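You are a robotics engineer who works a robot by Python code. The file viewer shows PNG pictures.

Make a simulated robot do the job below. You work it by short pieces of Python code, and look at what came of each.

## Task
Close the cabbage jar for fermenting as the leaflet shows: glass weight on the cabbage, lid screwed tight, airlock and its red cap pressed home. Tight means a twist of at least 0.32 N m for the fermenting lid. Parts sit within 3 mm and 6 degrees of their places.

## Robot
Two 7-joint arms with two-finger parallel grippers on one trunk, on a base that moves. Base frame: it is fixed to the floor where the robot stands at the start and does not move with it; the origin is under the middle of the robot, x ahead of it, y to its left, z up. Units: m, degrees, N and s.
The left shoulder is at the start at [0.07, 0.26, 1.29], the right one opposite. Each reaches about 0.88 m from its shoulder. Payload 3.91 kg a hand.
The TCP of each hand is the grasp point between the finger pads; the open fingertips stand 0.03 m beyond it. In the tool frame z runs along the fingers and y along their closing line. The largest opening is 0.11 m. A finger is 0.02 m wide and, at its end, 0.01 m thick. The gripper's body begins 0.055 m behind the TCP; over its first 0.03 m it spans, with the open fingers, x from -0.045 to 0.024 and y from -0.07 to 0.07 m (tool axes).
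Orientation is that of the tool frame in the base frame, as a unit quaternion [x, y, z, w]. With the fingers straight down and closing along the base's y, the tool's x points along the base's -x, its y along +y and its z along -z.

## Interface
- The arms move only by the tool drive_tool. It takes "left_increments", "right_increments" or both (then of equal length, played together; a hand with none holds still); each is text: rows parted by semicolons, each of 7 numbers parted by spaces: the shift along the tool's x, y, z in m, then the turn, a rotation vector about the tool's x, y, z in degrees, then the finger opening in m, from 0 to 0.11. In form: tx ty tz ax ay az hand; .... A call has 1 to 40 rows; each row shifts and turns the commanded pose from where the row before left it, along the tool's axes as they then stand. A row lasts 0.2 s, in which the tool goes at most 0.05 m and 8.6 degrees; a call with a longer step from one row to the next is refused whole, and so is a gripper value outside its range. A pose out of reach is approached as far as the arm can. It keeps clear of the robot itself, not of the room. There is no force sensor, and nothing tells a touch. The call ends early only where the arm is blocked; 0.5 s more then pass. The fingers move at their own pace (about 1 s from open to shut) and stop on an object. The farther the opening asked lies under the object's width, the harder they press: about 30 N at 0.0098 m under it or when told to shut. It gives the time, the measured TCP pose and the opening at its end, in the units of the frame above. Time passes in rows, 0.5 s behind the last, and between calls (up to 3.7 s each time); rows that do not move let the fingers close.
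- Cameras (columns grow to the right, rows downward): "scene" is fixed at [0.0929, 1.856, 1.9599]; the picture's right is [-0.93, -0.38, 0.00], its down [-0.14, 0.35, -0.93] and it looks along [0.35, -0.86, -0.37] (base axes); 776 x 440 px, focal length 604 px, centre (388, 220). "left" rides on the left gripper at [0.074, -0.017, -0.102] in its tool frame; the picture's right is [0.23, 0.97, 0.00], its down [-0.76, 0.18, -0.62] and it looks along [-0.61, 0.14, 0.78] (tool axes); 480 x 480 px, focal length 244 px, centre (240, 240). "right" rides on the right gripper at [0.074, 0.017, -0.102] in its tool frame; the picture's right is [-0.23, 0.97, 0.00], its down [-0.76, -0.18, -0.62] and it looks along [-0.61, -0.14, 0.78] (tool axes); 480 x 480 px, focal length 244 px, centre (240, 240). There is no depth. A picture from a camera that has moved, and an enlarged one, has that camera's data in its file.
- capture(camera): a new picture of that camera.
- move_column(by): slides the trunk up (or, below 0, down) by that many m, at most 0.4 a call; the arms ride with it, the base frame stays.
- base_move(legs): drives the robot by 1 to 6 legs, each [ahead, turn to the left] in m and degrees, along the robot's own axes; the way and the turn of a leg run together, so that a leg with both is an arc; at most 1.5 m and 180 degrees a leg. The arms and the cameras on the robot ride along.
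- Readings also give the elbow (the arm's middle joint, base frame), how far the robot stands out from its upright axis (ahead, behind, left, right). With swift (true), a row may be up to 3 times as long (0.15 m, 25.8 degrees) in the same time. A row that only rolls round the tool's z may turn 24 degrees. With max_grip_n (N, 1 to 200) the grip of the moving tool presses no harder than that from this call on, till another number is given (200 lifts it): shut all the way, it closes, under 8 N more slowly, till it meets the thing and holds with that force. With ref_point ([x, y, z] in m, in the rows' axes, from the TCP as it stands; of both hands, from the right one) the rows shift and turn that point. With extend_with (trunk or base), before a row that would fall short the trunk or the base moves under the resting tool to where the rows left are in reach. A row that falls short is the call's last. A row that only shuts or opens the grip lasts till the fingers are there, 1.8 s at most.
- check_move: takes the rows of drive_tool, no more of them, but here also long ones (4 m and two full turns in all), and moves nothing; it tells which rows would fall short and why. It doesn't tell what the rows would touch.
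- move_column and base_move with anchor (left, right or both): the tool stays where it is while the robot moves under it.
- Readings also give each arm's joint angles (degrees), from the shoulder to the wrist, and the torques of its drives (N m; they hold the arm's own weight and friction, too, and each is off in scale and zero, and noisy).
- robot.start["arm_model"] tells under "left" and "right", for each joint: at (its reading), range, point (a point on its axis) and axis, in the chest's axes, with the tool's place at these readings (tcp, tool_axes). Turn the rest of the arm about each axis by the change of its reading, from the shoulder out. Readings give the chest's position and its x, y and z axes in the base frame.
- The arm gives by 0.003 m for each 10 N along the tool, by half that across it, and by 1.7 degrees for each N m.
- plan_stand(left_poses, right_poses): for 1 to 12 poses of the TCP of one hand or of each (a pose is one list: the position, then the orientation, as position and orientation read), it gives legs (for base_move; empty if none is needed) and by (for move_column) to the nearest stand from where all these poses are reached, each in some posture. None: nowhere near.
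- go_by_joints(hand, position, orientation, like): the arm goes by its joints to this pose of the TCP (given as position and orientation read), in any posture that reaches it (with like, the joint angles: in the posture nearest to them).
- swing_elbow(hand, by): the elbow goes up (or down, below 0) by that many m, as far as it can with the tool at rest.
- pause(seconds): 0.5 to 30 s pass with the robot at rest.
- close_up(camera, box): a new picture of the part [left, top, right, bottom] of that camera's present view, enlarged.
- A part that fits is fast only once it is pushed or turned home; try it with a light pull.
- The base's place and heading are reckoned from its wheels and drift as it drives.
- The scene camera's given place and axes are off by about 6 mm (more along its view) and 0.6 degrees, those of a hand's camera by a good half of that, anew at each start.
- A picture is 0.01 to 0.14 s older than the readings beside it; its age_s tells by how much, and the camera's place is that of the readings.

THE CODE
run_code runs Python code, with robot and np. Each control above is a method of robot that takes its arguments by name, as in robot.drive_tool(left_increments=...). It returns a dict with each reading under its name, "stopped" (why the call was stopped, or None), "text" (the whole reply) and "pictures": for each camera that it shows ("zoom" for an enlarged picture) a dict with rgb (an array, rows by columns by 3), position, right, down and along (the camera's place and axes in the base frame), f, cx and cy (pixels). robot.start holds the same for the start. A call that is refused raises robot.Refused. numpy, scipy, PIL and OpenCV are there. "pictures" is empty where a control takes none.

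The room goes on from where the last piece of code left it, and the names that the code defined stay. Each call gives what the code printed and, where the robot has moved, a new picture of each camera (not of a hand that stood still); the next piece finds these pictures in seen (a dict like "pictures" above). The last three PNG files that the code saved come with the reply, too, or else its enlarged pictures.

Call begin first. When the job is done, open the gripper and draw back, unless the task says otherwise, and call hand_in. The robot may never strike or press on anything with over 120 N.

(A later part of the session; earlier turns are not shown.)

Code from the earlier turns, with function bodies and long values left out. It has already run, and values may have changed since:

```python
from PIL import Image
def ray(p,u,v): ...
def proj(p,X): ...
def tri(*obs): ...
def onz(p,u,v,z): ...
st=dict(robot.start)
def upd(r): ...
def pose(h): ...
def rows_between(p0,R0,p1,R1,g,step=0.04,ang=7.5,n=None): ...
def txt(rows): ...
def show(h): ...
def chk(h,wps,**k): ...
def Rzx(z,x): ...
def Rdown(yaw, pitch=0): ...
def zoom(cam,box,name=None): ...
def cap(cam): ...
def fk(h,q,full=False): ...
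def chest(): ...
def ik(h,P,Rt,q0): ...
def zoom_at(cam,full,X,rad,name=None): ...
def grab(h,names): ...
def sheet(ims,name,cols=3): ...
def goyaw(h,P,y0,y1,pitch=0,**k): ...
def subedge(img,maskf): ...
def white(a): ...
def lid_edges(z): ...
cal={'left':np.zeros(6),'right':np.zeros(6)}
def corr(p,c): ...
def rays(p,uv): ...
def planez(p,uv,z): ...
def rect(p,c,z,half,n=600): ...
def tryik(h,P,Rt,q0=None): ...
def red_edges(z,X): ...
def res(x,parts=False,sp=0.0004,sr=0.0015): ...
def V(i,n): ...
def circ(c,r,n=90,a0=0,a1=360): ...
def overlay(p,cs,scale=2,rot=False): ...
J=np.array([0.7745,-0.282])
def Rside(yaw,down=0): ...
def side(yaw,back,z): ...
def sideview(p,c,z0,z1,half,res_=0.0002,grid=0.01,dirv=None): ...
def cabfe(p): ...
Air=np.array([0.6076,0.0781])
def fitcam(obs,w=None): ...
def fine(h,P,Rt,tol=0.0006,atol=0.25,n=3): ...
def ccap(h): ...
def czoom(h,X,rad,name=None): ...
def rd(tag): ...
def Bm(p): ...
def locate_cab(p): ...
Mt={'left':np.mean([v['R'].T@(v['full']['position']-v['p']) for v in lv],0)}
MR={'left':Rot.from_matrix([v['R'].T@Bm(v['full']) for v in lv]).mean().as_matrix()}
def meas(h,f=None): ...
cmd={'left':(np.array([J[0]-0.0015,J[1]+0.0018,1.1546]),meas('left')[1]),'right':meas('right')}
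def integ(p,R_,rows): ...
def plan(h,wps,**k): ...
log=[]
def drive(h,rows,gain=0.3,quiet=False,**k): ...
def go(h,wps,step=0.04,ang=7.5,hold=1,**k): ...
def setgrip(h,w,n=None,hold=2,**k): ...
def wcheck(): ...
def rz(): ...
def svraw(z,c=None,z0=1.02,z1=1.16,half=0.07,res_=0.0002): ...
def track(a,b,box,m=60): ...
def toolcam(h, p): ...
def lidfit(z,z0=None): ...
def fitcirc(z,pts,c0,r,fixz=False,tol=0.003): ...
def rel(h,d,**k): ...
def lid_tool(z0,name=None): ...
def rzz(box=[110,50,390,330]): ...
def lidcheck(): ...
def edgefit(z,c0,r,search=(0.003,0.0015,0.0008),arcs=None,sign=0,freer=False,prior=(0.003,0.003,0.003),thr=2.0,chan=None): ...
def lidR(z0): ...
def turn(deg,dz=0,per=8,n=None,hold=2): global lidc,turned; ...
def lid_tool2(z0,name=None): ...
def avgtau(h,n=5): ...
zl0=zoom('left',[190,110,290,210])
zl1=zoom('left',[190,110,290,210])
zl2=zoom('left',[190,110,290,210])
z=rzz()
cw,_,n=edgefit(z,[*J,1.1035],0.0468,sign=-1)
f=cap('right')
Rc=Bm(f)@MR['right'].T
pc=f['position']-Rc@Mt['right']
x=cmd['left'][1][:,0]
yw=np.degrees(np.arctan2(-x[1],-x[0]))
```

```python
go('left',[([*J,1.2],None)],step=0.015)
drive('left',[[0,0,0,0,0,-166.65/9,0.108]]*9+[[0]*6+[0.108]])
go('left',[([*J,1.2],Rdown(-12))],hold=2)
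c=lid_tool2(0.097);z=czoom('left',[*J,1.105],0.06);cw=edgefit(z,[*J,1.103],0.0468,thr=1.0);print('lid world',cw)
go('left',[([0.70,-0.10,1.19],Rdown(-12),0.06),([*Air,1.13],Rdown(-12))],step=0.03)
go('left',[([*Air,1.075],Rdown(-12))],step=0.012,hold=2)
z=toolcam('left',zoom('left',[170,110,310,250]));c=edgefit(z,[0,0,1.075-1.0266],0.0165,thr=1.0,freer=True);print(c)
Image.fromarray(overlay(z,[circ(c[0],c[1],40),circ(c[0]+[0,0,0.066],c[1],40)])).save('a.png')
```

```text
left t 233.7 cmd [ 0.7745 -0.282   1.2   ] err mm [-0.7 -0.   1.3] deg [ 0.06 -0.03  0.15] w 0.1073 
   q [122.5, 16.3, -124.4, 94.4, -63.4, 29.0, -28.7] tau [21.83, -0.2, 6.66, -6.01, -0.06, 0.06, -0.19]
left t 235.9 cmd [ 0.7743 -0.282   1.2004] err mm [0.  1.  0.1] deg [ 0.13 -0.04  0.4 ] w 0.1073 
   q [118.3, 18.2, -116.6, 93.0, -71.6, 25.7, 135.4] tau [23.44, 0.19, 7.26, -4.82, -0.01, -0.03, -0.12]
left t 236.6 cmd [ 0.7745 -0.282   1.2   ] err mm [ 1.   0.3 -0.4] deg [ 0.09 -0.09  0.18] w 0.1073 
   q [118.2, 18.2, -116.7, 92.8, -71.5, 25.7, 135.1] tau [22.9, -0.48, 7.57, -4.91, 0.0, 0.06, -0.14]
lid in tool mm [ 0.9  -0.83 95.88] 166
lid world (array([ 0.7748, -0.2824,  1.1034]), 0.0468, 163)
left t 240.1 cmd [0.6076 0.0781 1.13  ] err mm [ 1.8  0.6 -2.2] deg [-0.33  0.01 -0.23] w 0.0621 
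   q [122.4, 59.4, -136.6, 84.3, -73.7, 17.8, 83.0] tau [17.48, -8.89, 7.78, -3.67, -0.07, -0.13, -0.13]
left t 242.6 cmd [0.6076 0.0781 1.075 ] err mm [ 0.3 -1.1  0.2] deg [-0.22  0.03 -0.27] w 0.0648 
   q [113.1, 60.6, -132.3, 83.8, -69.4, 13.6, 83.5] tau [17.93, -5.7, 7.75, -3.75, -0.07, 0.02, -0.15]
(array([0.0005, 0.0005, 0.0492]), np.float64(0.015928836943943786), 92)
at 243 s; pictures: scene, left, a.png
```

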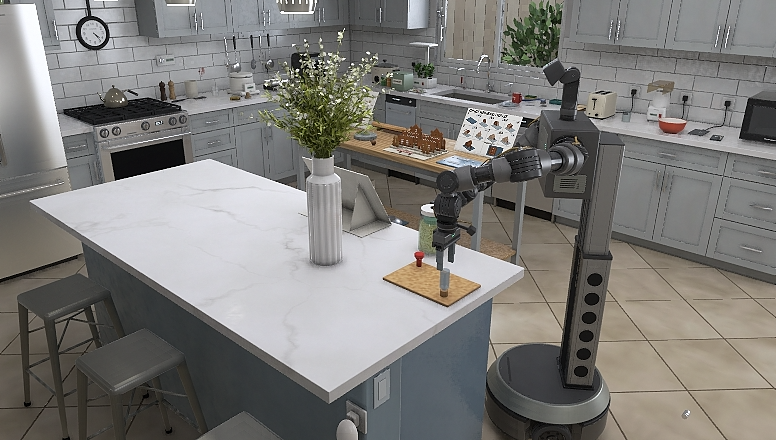

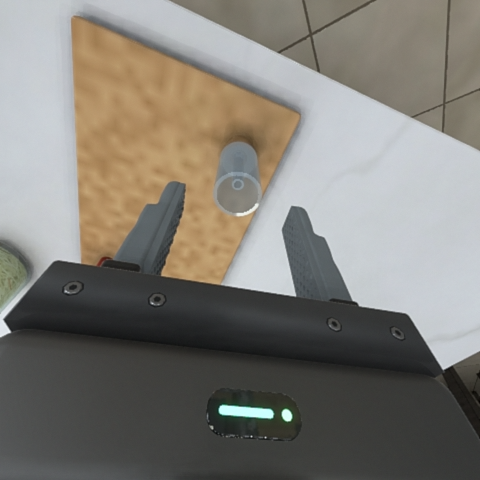

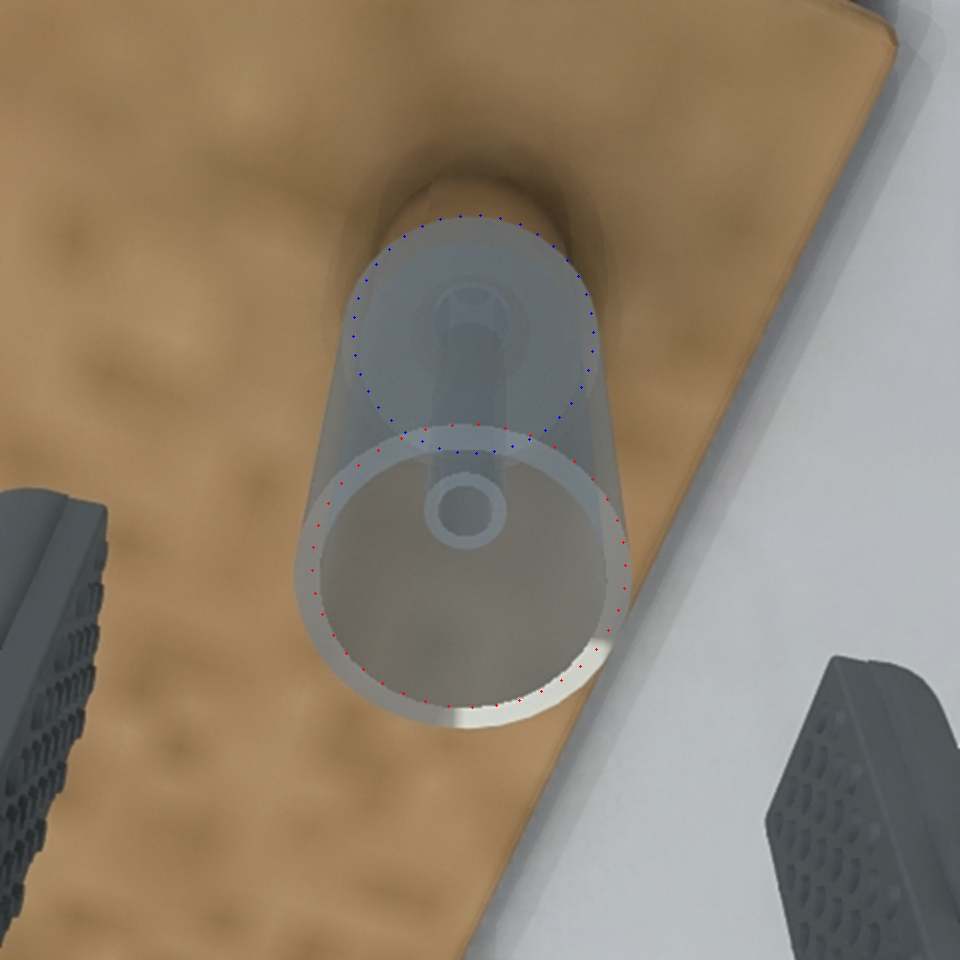

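```python
def air_tool(z0,name=None,box=[165,130,315,280]):
    z=toolcam('left',zoom('left',box));c,r,n=edgefit(z,[0,-0.0003,z0],0.017,search=(0.0012,0.0008,0.0005),thr=1.0,prior=(0.002,0.002,0.001))
    if name: Image.fromarray(overlay(z,[circ(c,0.017,40),circ(c,0.0145,40),circ(c+[0,0,0.066],0.017,40),circ(c+[0,0,0.016],0.0045,20)])).save(name)
    print('airlock top in tool mm',(c*1000).round(2),n);return c
go('left',[([*Air,1.045],Rdown(-12),0.05)],step=0.006,hold=2,max_grip_n=20);c=air_tool(0.0184,'b.png')
go('left',[([*Air,1.028],Rdown(-12))],step=0.004,hold=2);c=air_tool(0.0014,'a.png',[165,150,315,300])
```

```text
left t 244.4 cmd [0.6076 0.0781 1.045 ] err mm [ 1.3  0.4 -0.3] deg [-0.16  0.04 -0.22] w 0.0506 
   q [106.8, 61.2, -127.9, 82.2, -68.2, 11.2, 82.6] tau [17.8, -4.42, 7.87, -3.51, 0.06, 0.02, -0.07]
airlock top in tool mm [ 0.39 -1.14 16.48] 151
left t 245.9 cmd [0.6076 0.0781 1.028 ] err mm [ 2.7 -0.2  0.9] deg [-0.2   0.05 -0.26] w 0.0506 
   q [104.2, 60.8, -127.6, 81.4, -66.1, 10.7, 82.7] tau [18.39, -3.62, 7.9, -3.36, -0.03, 0.05, -0.11]
airlock top in tool mm [ 1.22 -0.74 -0.01] 133
at 246 s; pictures: scene, left, b.png, a.png
```

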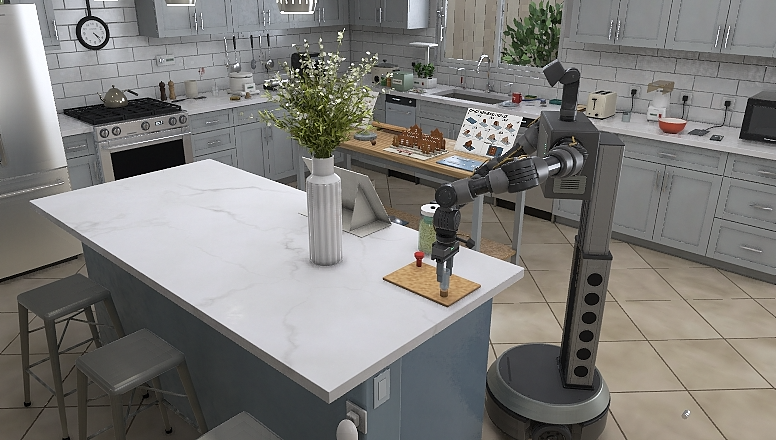

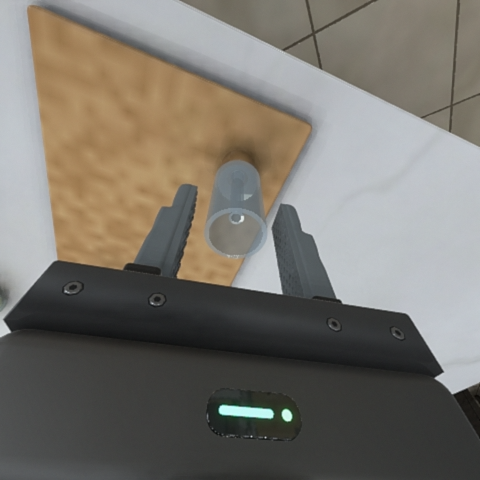

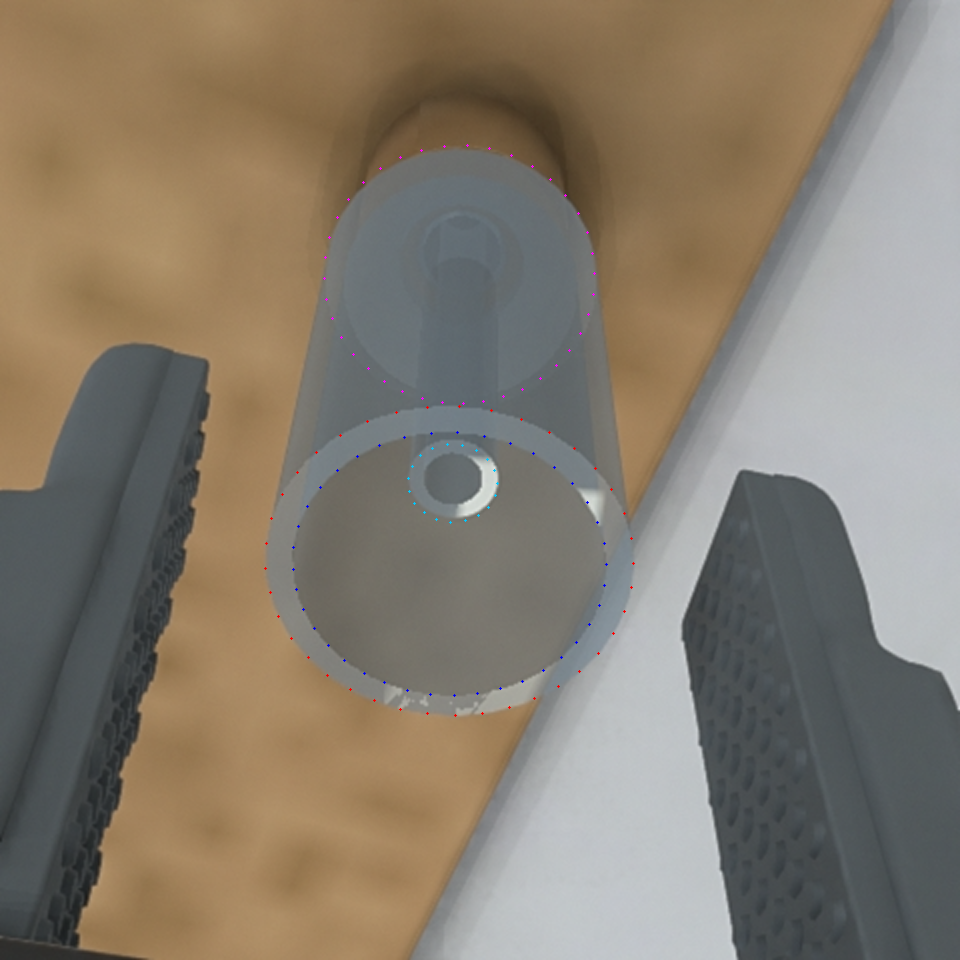

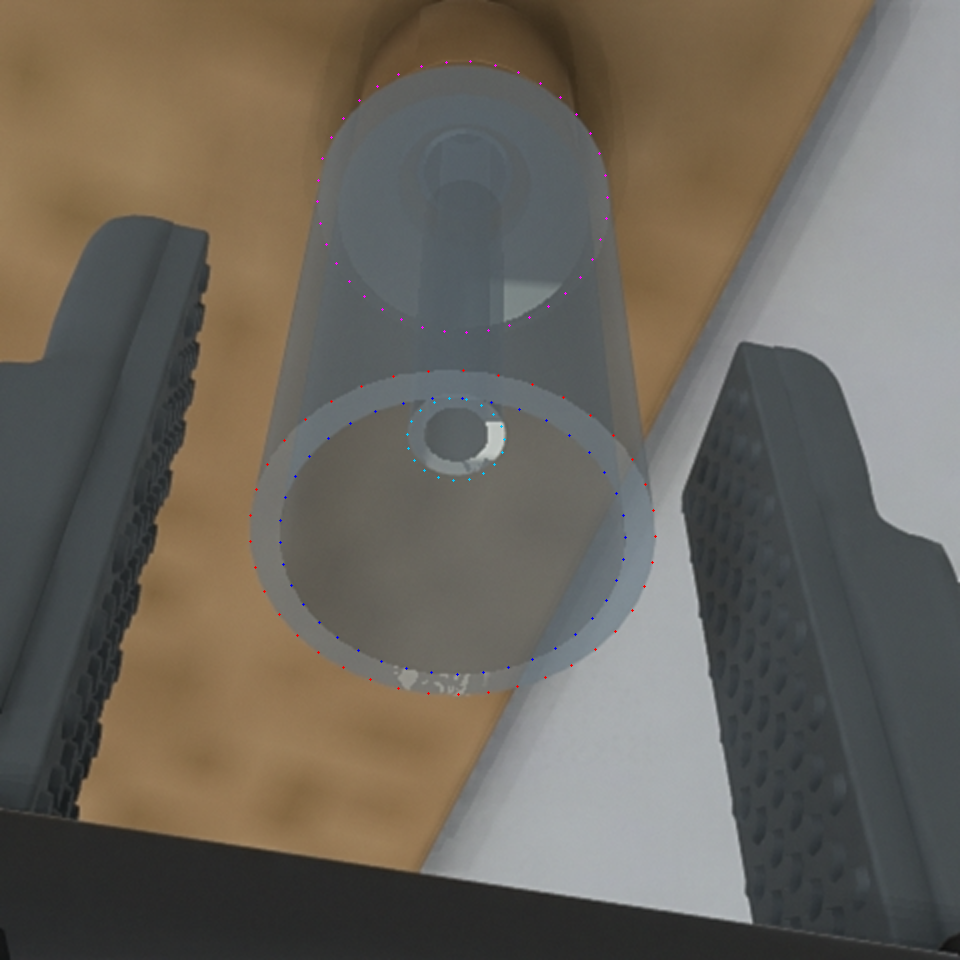

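```python
rel('left',[0.0008,0,0.005],step=0.0025,gain=0,hold=2);c=air_tool(-0.005,None,[165,150,315,300])
setgrip('left',0.0,20);c=air_tool(-0.005,None,[165,150,315,300])
p0=cmd['left'][0].copy()
go('left',[(p0+[0,0,0.012],None)],step=0.003,gain=0);c=air_tool(-0.005,None,[165,150,315,300])
go('left',[(p0+[0,0,0.04],None)],step=0.004,gain=0);cA=air_tool(-0.005,'a.png',[165,150,315,300])
zoom('scene',[420,245,470,305],'b.png')
```

```text
left t 247.0 cmd [0.6076 0.0782 1.0233] err mm [-0.6  0.6 -0.7] deg [-0.15  0.01 -0.2 ] w 0.0506 
   q [103.6, 61.1, -127.6, 81.6, -65.5, 10.4, 82.6] tau [17.77, -3.2, 7.56, -3.55, -0.13, 0.05, -0.21]
airlock top in tool mm [-1.03 -0.59 -5.11] 133
left t 248.6 cmd [0.6076 0.0782 1.0233] err mm [-0.6  0.1 -0.6] deg [ 0.4   0.11 -0.18] w 0.0333 
   q [103.6, 61.0, -127.5, 81.9, -65.7, 9.7, 83.0] tau [18.32, -3.03, 7.81, -3.29, -0.04, 0.08, -0.19]
airlock top in tool mm [-0.74 -0.13 -3.33] 53
left t 250.0 cmd [0.6076 0.0782 1.0353] err mm [ 0.6 -0.1 -0.8] deg [ 0.29  0.18 -0.16] w 0.0333 
   q [105.0, 61.2, -127.1, 82.1, -67.3, 10.1, 82.8] tau [18.18, -4.88, 7.65, -3.97, 0.02, -0.08, -0.14]
airlock top in tool mm [-0.78 -0.12 -3.3 ] 50
left t 252.1 cmd [0.6076 0.0782 1.0633] err mm [ 0.6  0.8 -0.2] deg [ 0.38  0.11 -0.22] w 0.0333 
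   q [108.6, 61.8, -126.2, 82.9, -71.7, 10.8, 82.3] tau [17.89, -5.43, 7.81, -3.5, -0.09, 0.13, -0.15]
airlock top in tool mm [-1.06 -0.35 -5.75] 131
at 252 s; pictures: scene, left, a.png, b.png
```

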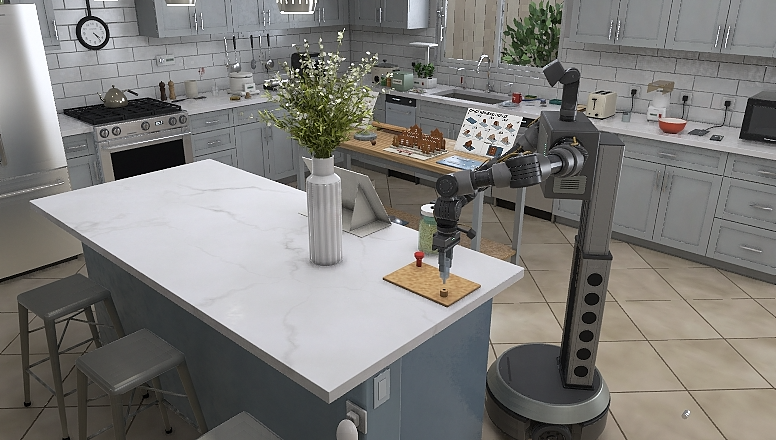

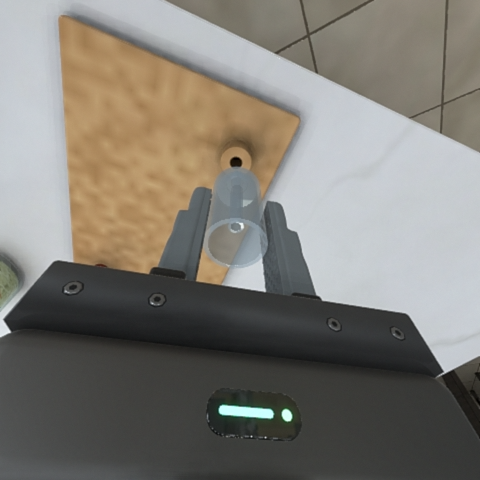

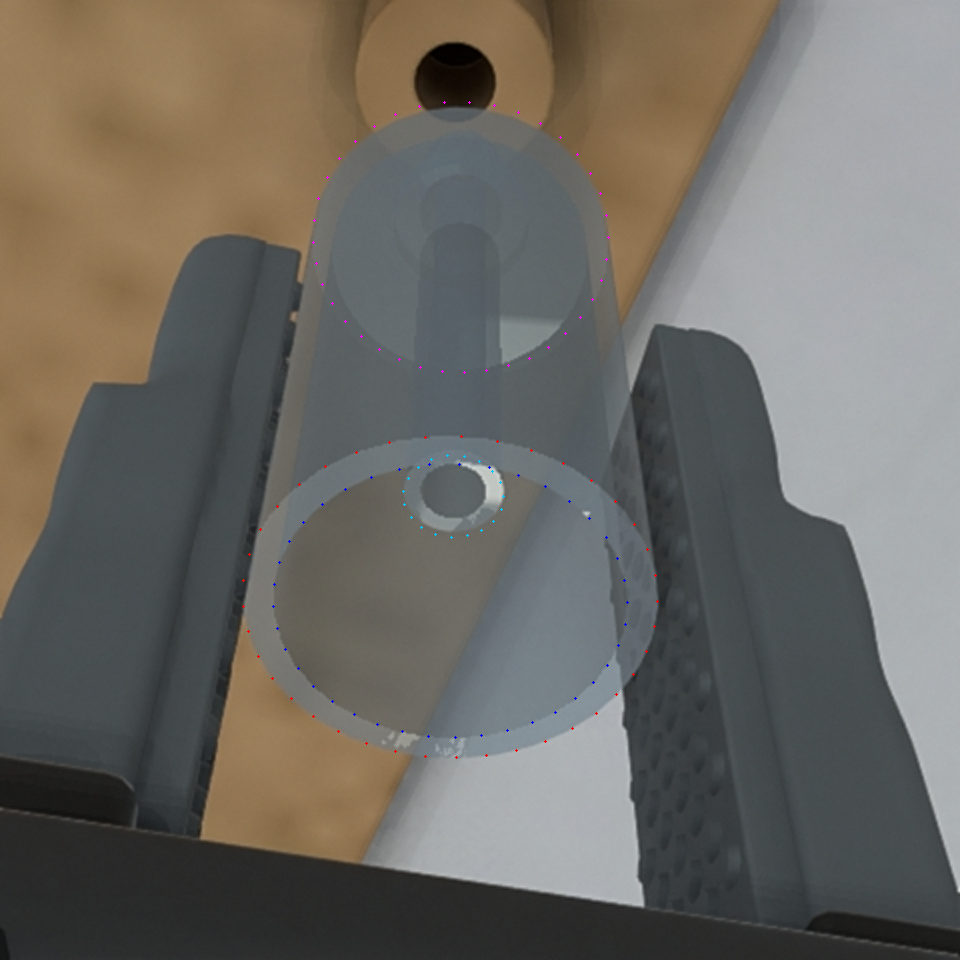

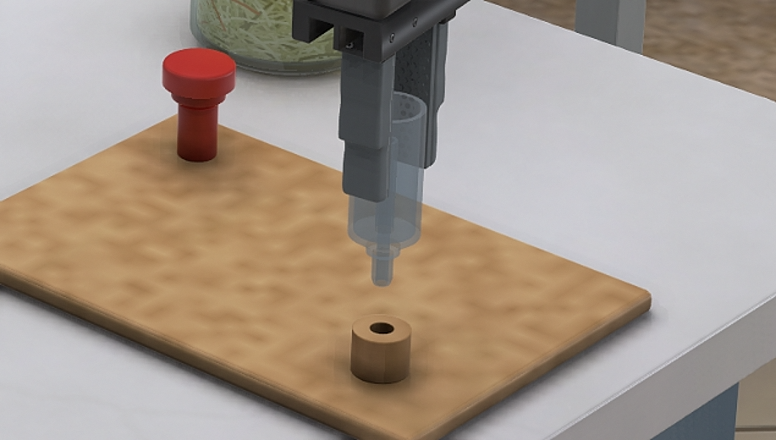

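```python
go('left',[([*Air,1.11],None),([0.72,-0.12,1.235],None),([*J,1.235],Rdown(-12))],step=0.025)
Ja=J+[-0.0008,0.0004]
go('left',[([*Ja,1.215],Rdown(-12))],step=0.005,hold=1)
go('left',[([*Ja,1.203],Rdown(-12))],step=0.003,hold=2)
def aircheck(z0=1.095,z1=1.155):
    z=corr(zoom('right',[150,85,280,215]),cal['right'])
    Image.fromarray(sideview(z,J,z0,z1,0.03,0.00007,grid=0.005)[0]).save('a.png')
    zl=corr(zoom('left',[195,135,280,220]),cal['left']);Image.fromarray(zl['rgb']).resize((960,960),Image.BICUBIC).save('b.png')
    zoom('scene',[412,172,452,217],'c.png');return z,zl
zr,zl=aircheck()
```

```text
left t 256.7 cmd [ 0.7745 -0.282   1.235 ] err mm [ 0.1  0.7 -3.1] deg [-0.04 -0.05 -0.11] w 0.0333 
   q [122.1, 17.5, -117.4, 91.6, -72.3, 30.1, 133.6] tau [22.53, 0.12, 7.71, -5.35, 0.01, 0.0, -0.16]
left t 257.8 cmd [ 0.7737 -0.2816  1.215 ] err mm [-0.4 -0.2 -0.9] deg [-0.03 -0.04 -0.13] w 0.0333 
   q [121.1, 17.8, -118.7, 93.2, -69.9, 28.4, 135.2] tau [22.25, 0.2, 7.66, -5.07, 0.08, -0.06, -0.06]
left t 259.1 cmd [ 0.7737 -0.2816  1.203 ] err mm [ 0.4 -1.  -1.1] deg [-0.06 -0.06 -0.11] w 0.0333 
   q [119.8, 17.8, -118.7, 93.4, -69.4, 27.1, 135.7] tau [22.53, 0.69, 7.71, -5.33, -0.03, 0.09, -0.14]
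at 259 s; pictures: scene, left, a.png, b.png, c.png
```

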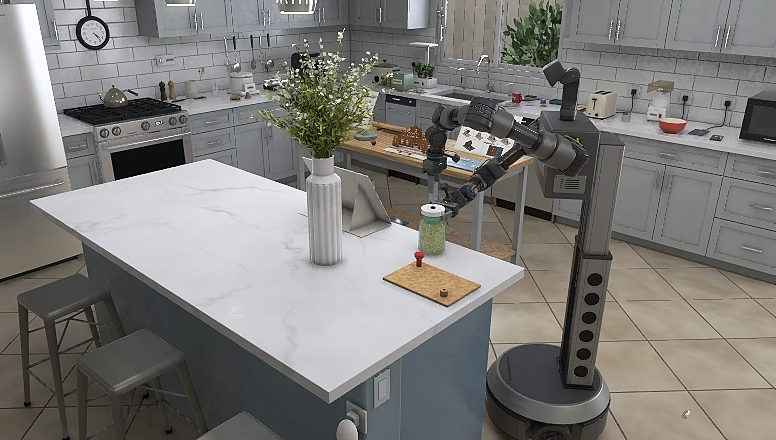

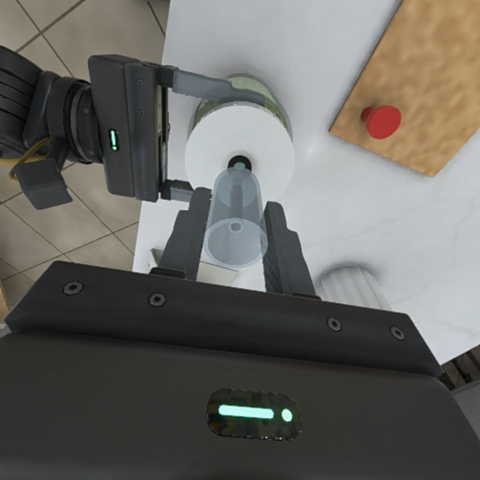

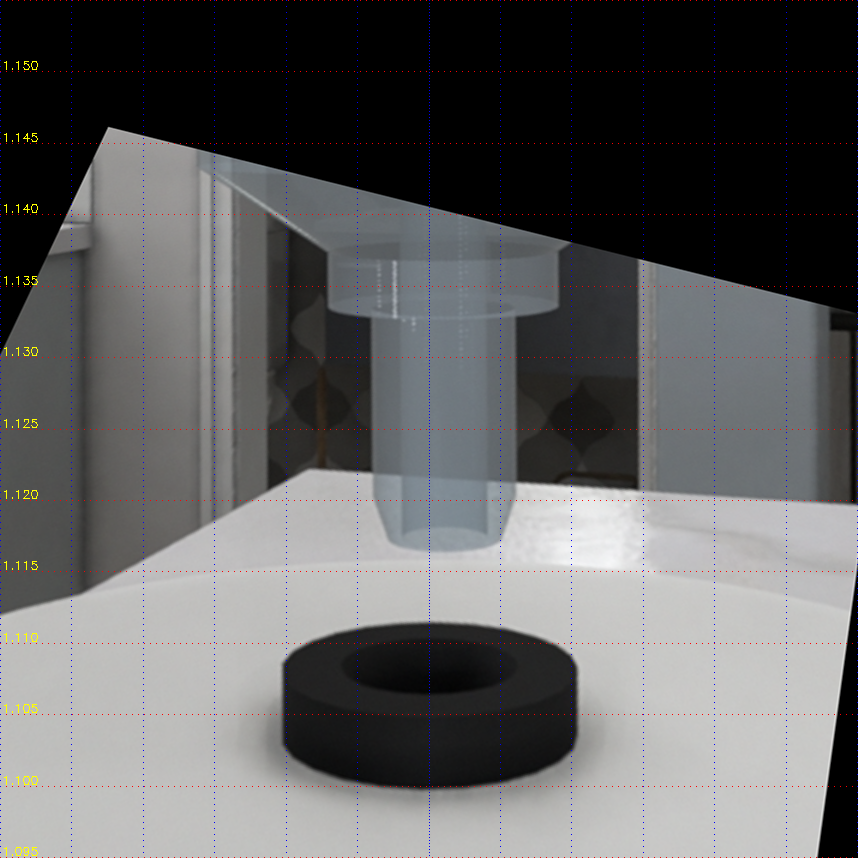

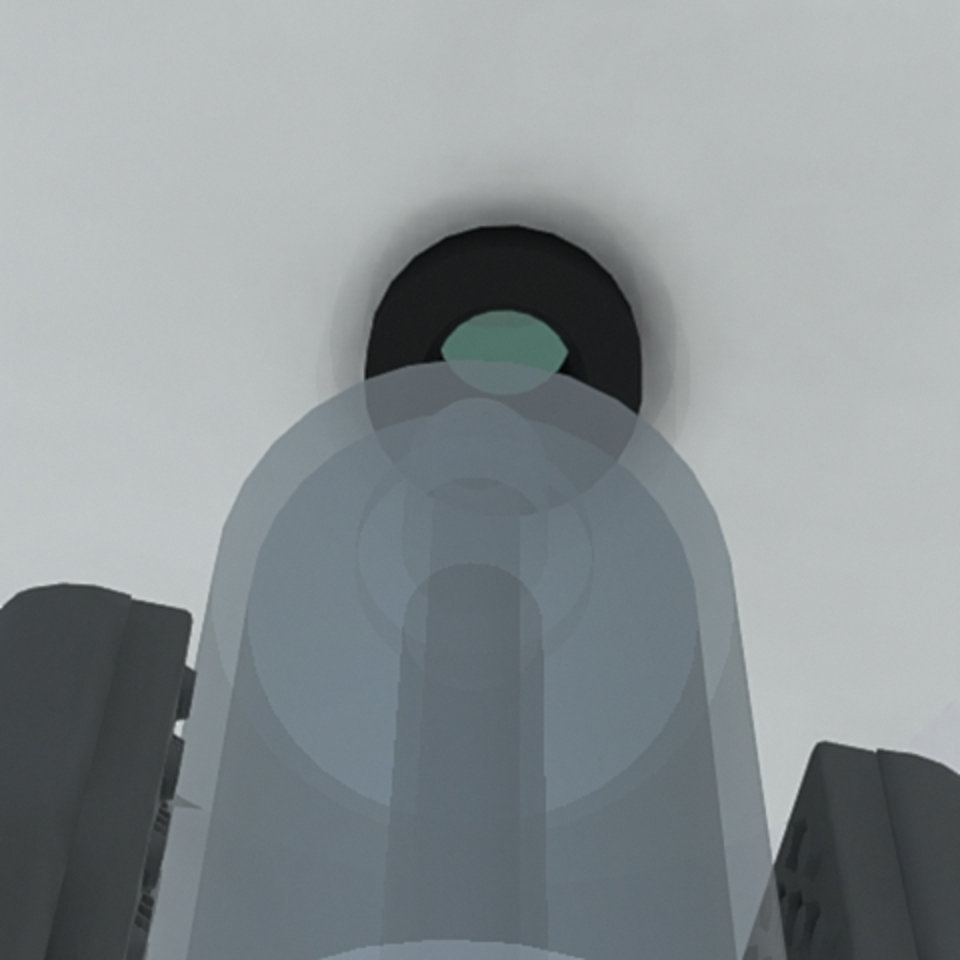

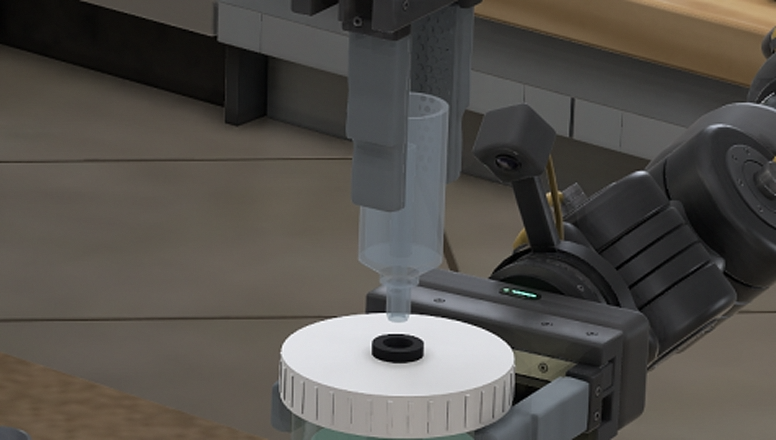

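```python
def mv(d,step=0.002,**k):
    k.setdefault('gain',0);k.setdefault('hold',2);return go('left',[(cmd['left'][0]+np.array(d)/1000,None)],step=step,**k)
mv([-0.4,1.5,-5]);zr,zl=aircheck()
```

```text
left t 260.2 cmd [ 0.7734 -0.2804  1.1977] err mm [ 1.4  0.2 -1.5] deg [-0.02  0.   -0.1 ] w 0.0333 
   q [119.2, 18.1, -118.9, 93.5, -69.1, 26.5, 135.4] tau [22.52, 0.37, 7.9, -5.25, 0.03, 0.02, -0.18]
at 260 s; pictures: scene, left, a.png, b.png, c.png
```

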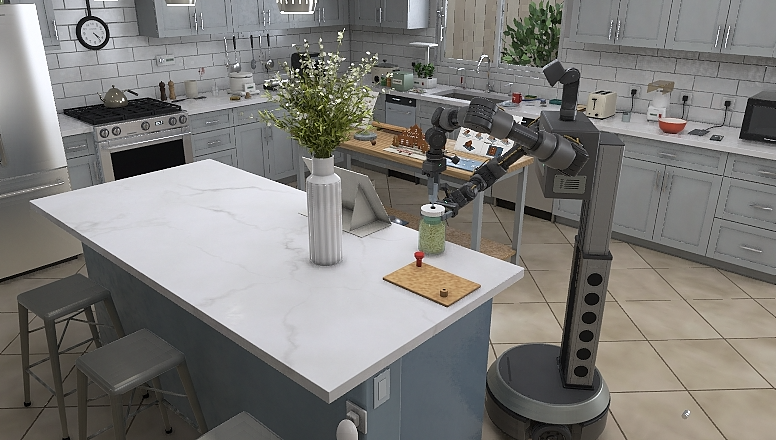

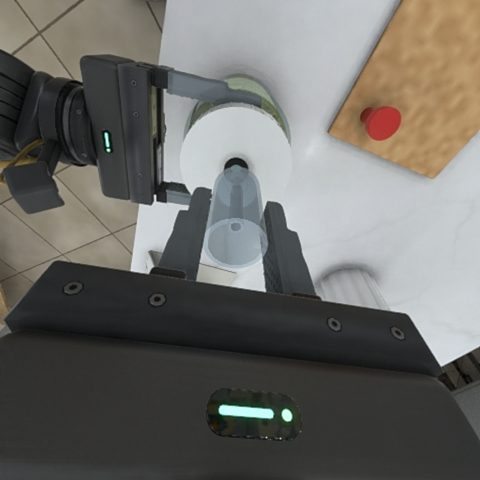

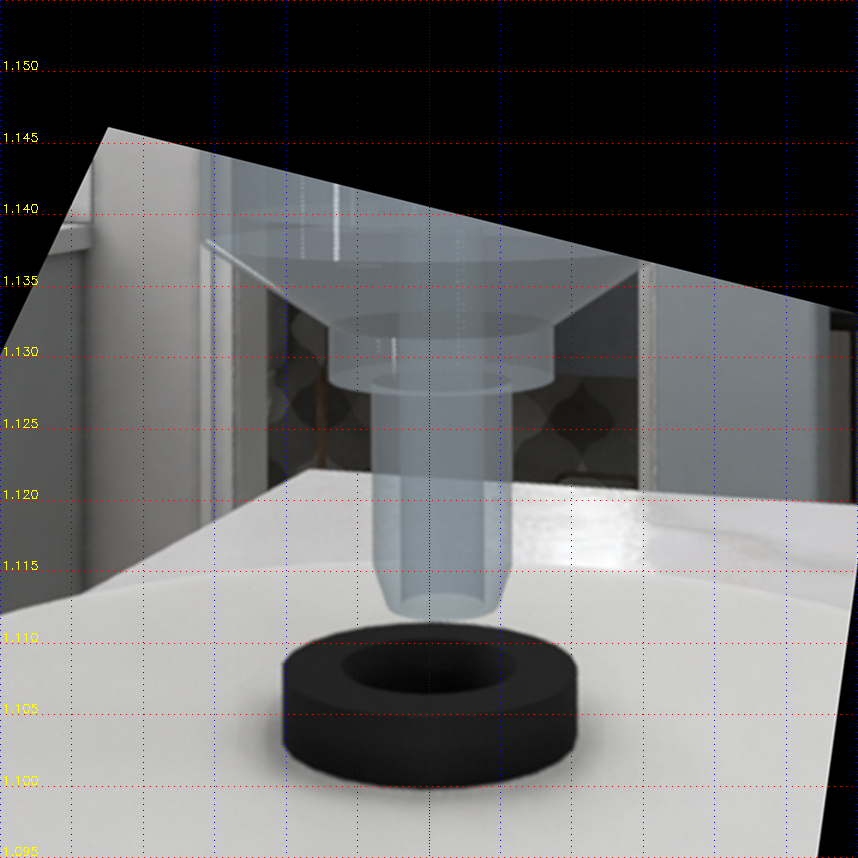

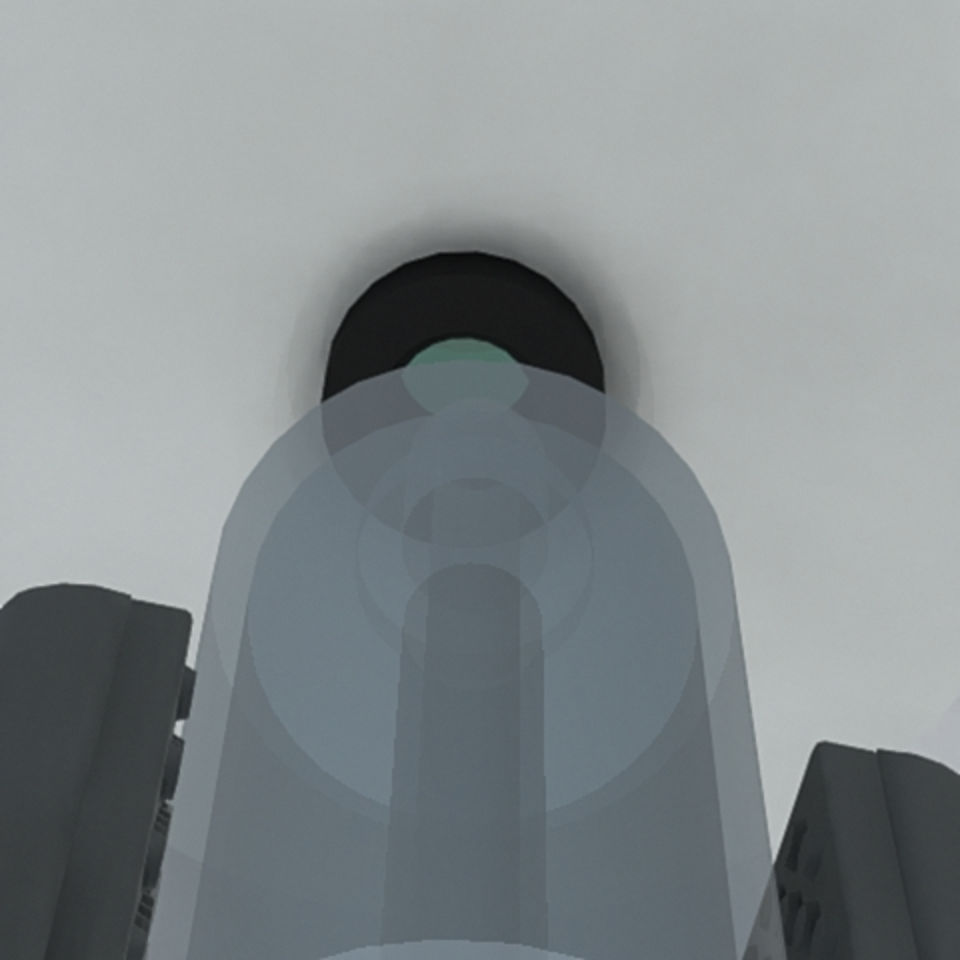

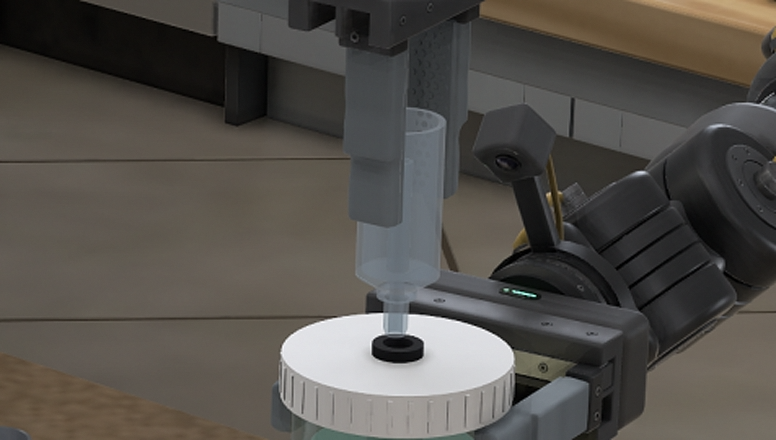

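```python
mv([-0.8,-0.7,-2]);zr,zl=aircheck()
```

```text
left t 261.1 cmd [ 0.7726 -0.2811  1.1957] err mm [ 0.9  0.2 -0.3] deg [ 0.02  0.   -0.11] w 0.0333 
   q [119.1, 18.1, -118.8, 93.7, -69.1, 26.3, 135.7] tau [22.4, -0.37, 7.68, -4.89, -0.02, 0.11, -0.16]
at 261 s; pictures: scene, a.png, b.png, c.png
```

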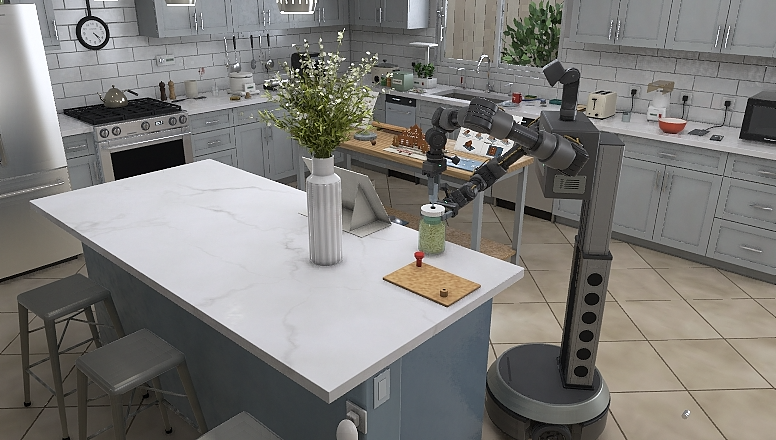

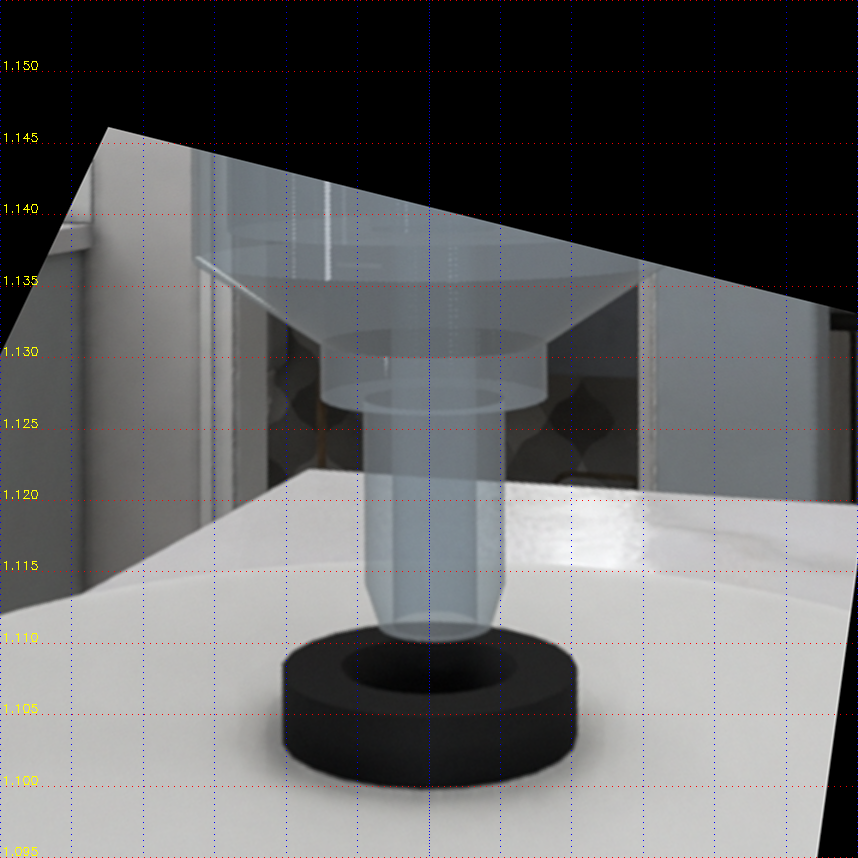

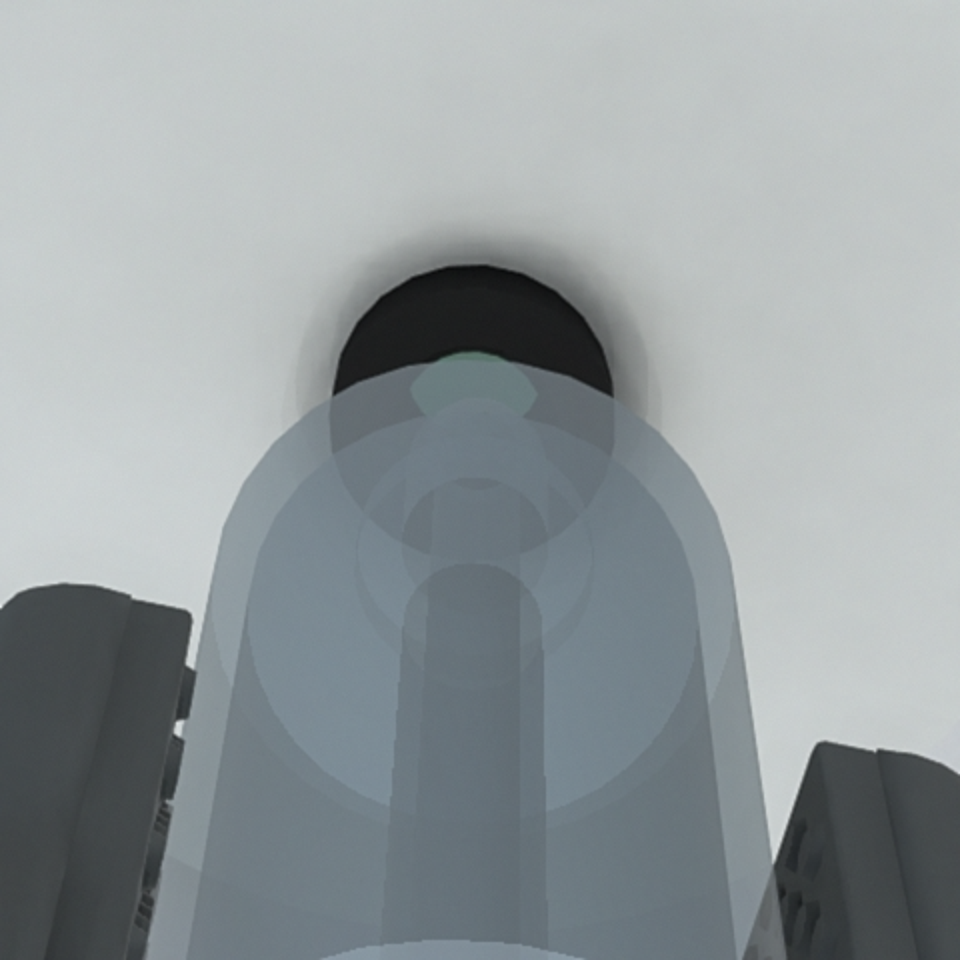

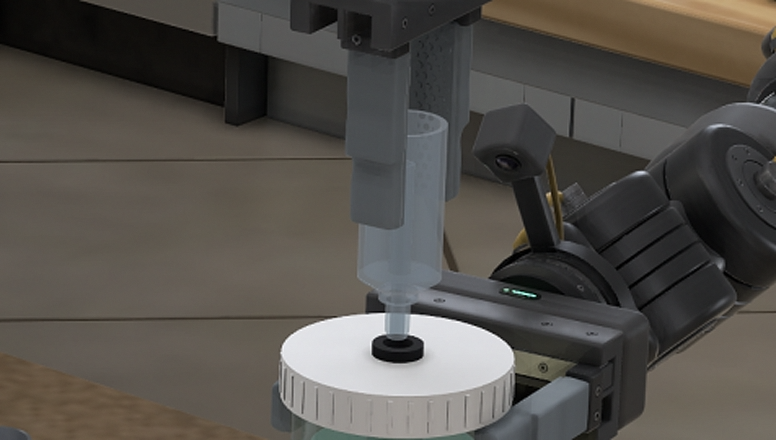

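```python
def svR(z0=1.095,z1=1.145,half=0.02,res_=0.0001,box=[150,85,280,215]):
    return sideview(corr(zoom('right',box),cal['right']),J,z0,z1,half,res_,grid=0.005)[0]
ims=[]
for i in range(6):
    mv([-0.3,-0.3,-3] if i==0 else [0,0,-3],step=0.0015);ims.append(svR())
    if log[-1][3][2]>0.0035: break
sheet(ims,'a.png',3)
```

```text
left t 262.2 cmd [ 0.7723 -0.2814  1.1927] err mm [ 0.4  0.2 -1.6] deg [ 0.01  0.02 -0.14] w 0.0333 
   q [118.7, 18.2, -118.7, 94.0, -68.9, 25.8, 136.0] tau [23.16, 0.23, 7.45, -5.28, -0.06, 0.07, -0.08]
left t 263.1 cmd [ 0.7723 -0.2814  1.1897] err mm [-0.3 -0.3 -0.2] deg [-0.02 -0.02 -0.13] w 0.0333 
   q [118.3, 18.2, -118.7, 94.1, -68.8, 25.4, 136.1] tau [23.04, 0.49, 7.19, -4.99, 0.04, 0.1, -0.16]
left t 264.1 cmd [ 0.7723 -0.2814  1.1867] err mm [ 1.  -0.3 -1.2] deg [ 0.25  0.09 -0.12] w 0.0333 
   q [118.0, 18.0, -118.9, 94.0, -68.9, 25.1, 136.1] tau [22.91, -0.11, 7.48, -5.34, -0.19, 0.05, -0.12]
left t 265.0 cmd [ 0.7723 -0.2814  1.1837] err mm [-0.8 -0.3 -0.3] deg [ 0.21 -0.2  -0.11] w 0.0333 
   q [117.9, 18.3, -118.7, 94.7, -68.6, 24.4, 136.5] tau [21.33, 0.44, 6.24, -3.87, -0.54, 0.6, -0.18]
left t 265.9 cmd [ 0.7723 -0.2814  1.1807] err mm [ 1.  -0.2 -0. ] deg [ 0.37  0.01 -0.05] w 0.0333 
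   q [117.5, 18.0, -118.9, 94.3, -68.7, 24.4, 136.5] tau [22.04, -0.04, 7.53, -4.36, -0.13, 0.34, -0.14]
left t 266.8 cmd [ 0.7723 -0.2814  1.1777] err mm [ 1.1 -0.4 -1.2] deg [ 0.37  0.09 -0.04] w 0.0333 
   q [117.1, 18.0, -118.9, 94.3, -68.5, 24.0, 136.5] tau [22.43, -0.84, 7.72, -4.36, 0.05, 0.36, -0.14]
at 267 s; pictures: scene, left, a.png
```

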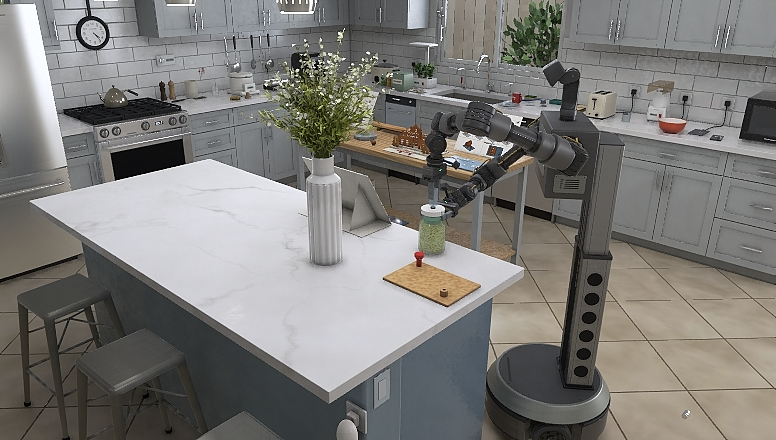

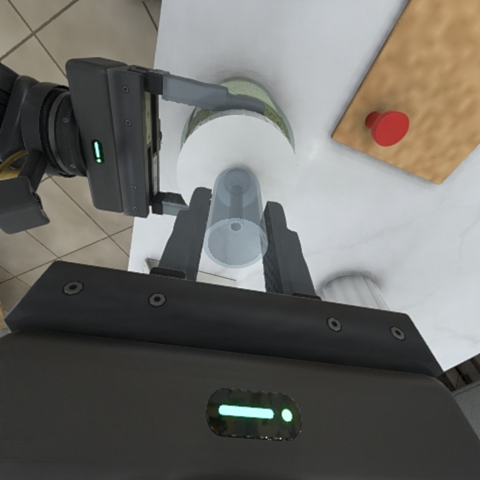

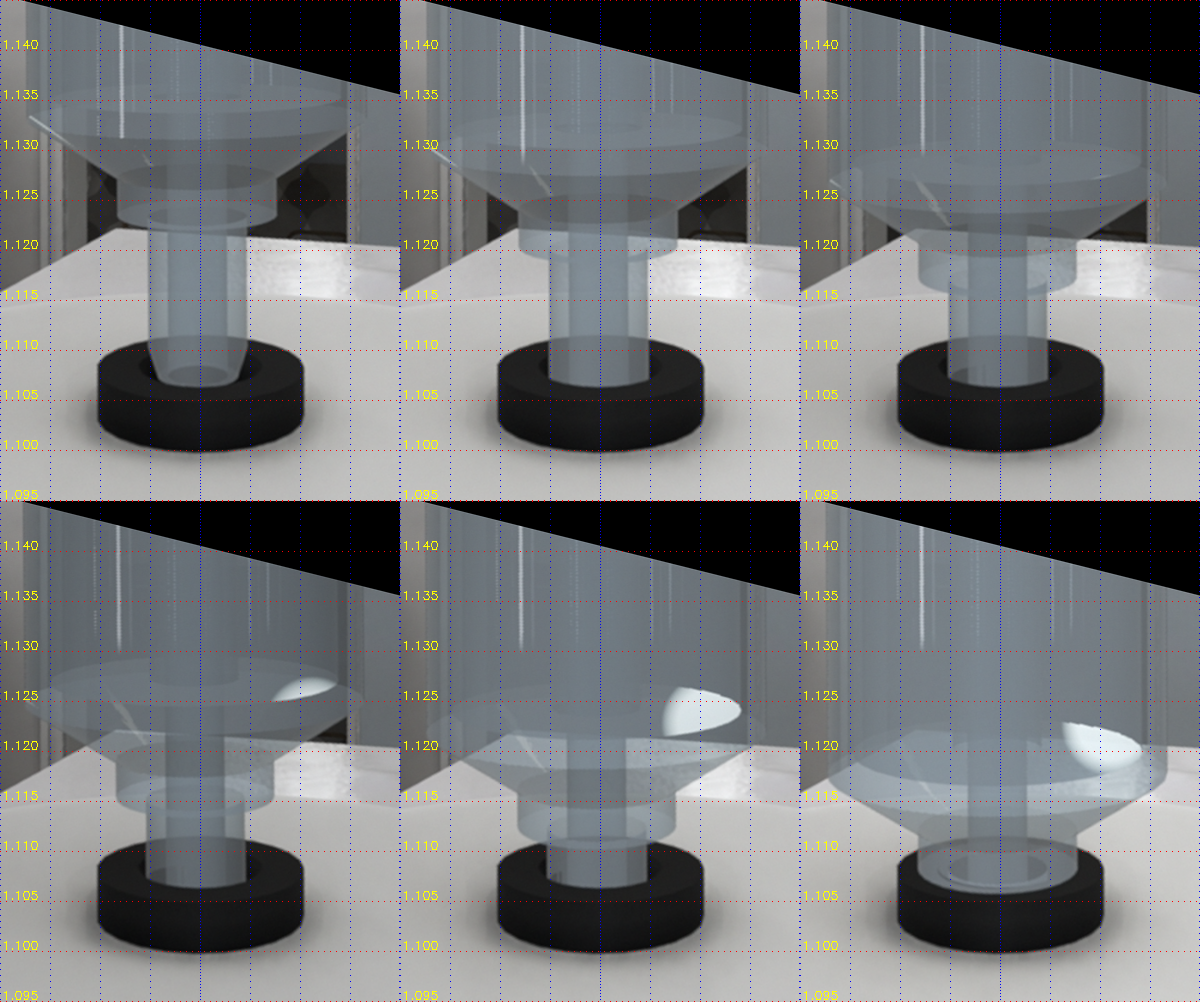

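```python
setgrip('left',0.0,30)
ims=[svR()]
for i in range(4):
    mv([0.1,0,-1.7],step=0.001);ims.append(svR());air_tool(-0.0057,None,[165,150,315,300])
upd(robot.pause(seconds=1));ims.append(svR())
sheet(ims,'a.png',3)
```

```text
left t 267.5 cmd [ 0.7723 -0.2814  1.1777] err mm [ 1.1 -0.5 -1.3] deg [ 0.53 -0.02 -0.04] w 0.0328 
   q [117.1, 17.9, -118.9, 94.4, -68.5, 23.8, 136.7] tau [22.63, -0.91, 7.66, -5.08, 0.11, 0.38, -0.18]
left t 268.4 cmd [ 0.7724 -0.2814  1.176 ] err mm [0.9 0.  0.3] deg [ 0.27  0.03 -0.02] w 0.0328 
   q [117.0, 18.1, -118.9, 94.2, -68.5, 24.0, 136.4] tau [21.99, 0.57, 6.98, -4.22, -0.21, -0.19, -0.16]
airlock top in tool mm [-1.08 -0.36 -5.76] 157
left t 269.3 cmd [ 0.7725 -0.2814  1.1743] err mm [ 0.7 -0.2  3. ] deg [ 0.14  0.08 -0.08] w 0.0328 
   q [117.0, 18.2, -118.9, 94.1, -68.4, 24.1, 136.3] tau [19.44, 0.2, 5.61, -3.47, -0.36, 0.33, -0.16]
airlock top in tool mm [-1.1  -0.35 -5.74] 157
left t 270.2 cmd [ 0.7726 -0.2814  1.1726] err mm [ 0.6 -0.4  4.7] deg [ 0.16  0.09 -0.07] w 0.0328 
   q [116.9, 18.1, -118.9, 94.0, -68.5, 24.1, 136.3] tau [18.46, -0.64, 5.69, -3.27, 0.04, 0.29, -0.06]
airlock top in tool mm [-1.12 -0.33 -5.72] 159
left t 271.1 cmd [ 0.7727 -0.2814  1.1709] err mm [ 0.5 -0.3  6.4] deg [ 0.16  0.08 -0.05] w 0.0328 
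   q [116.9, 18.1, -118.8, 93.9, -68.5, 24.1, 136.2] tau [16.43, -0.87, 5.45, -2.25, 0.27, 0.37, -0.05]
airlock top in tool mm [-1.13 -0.33 -5.72] 159
at 272 s; pictures: scene, a.png
```

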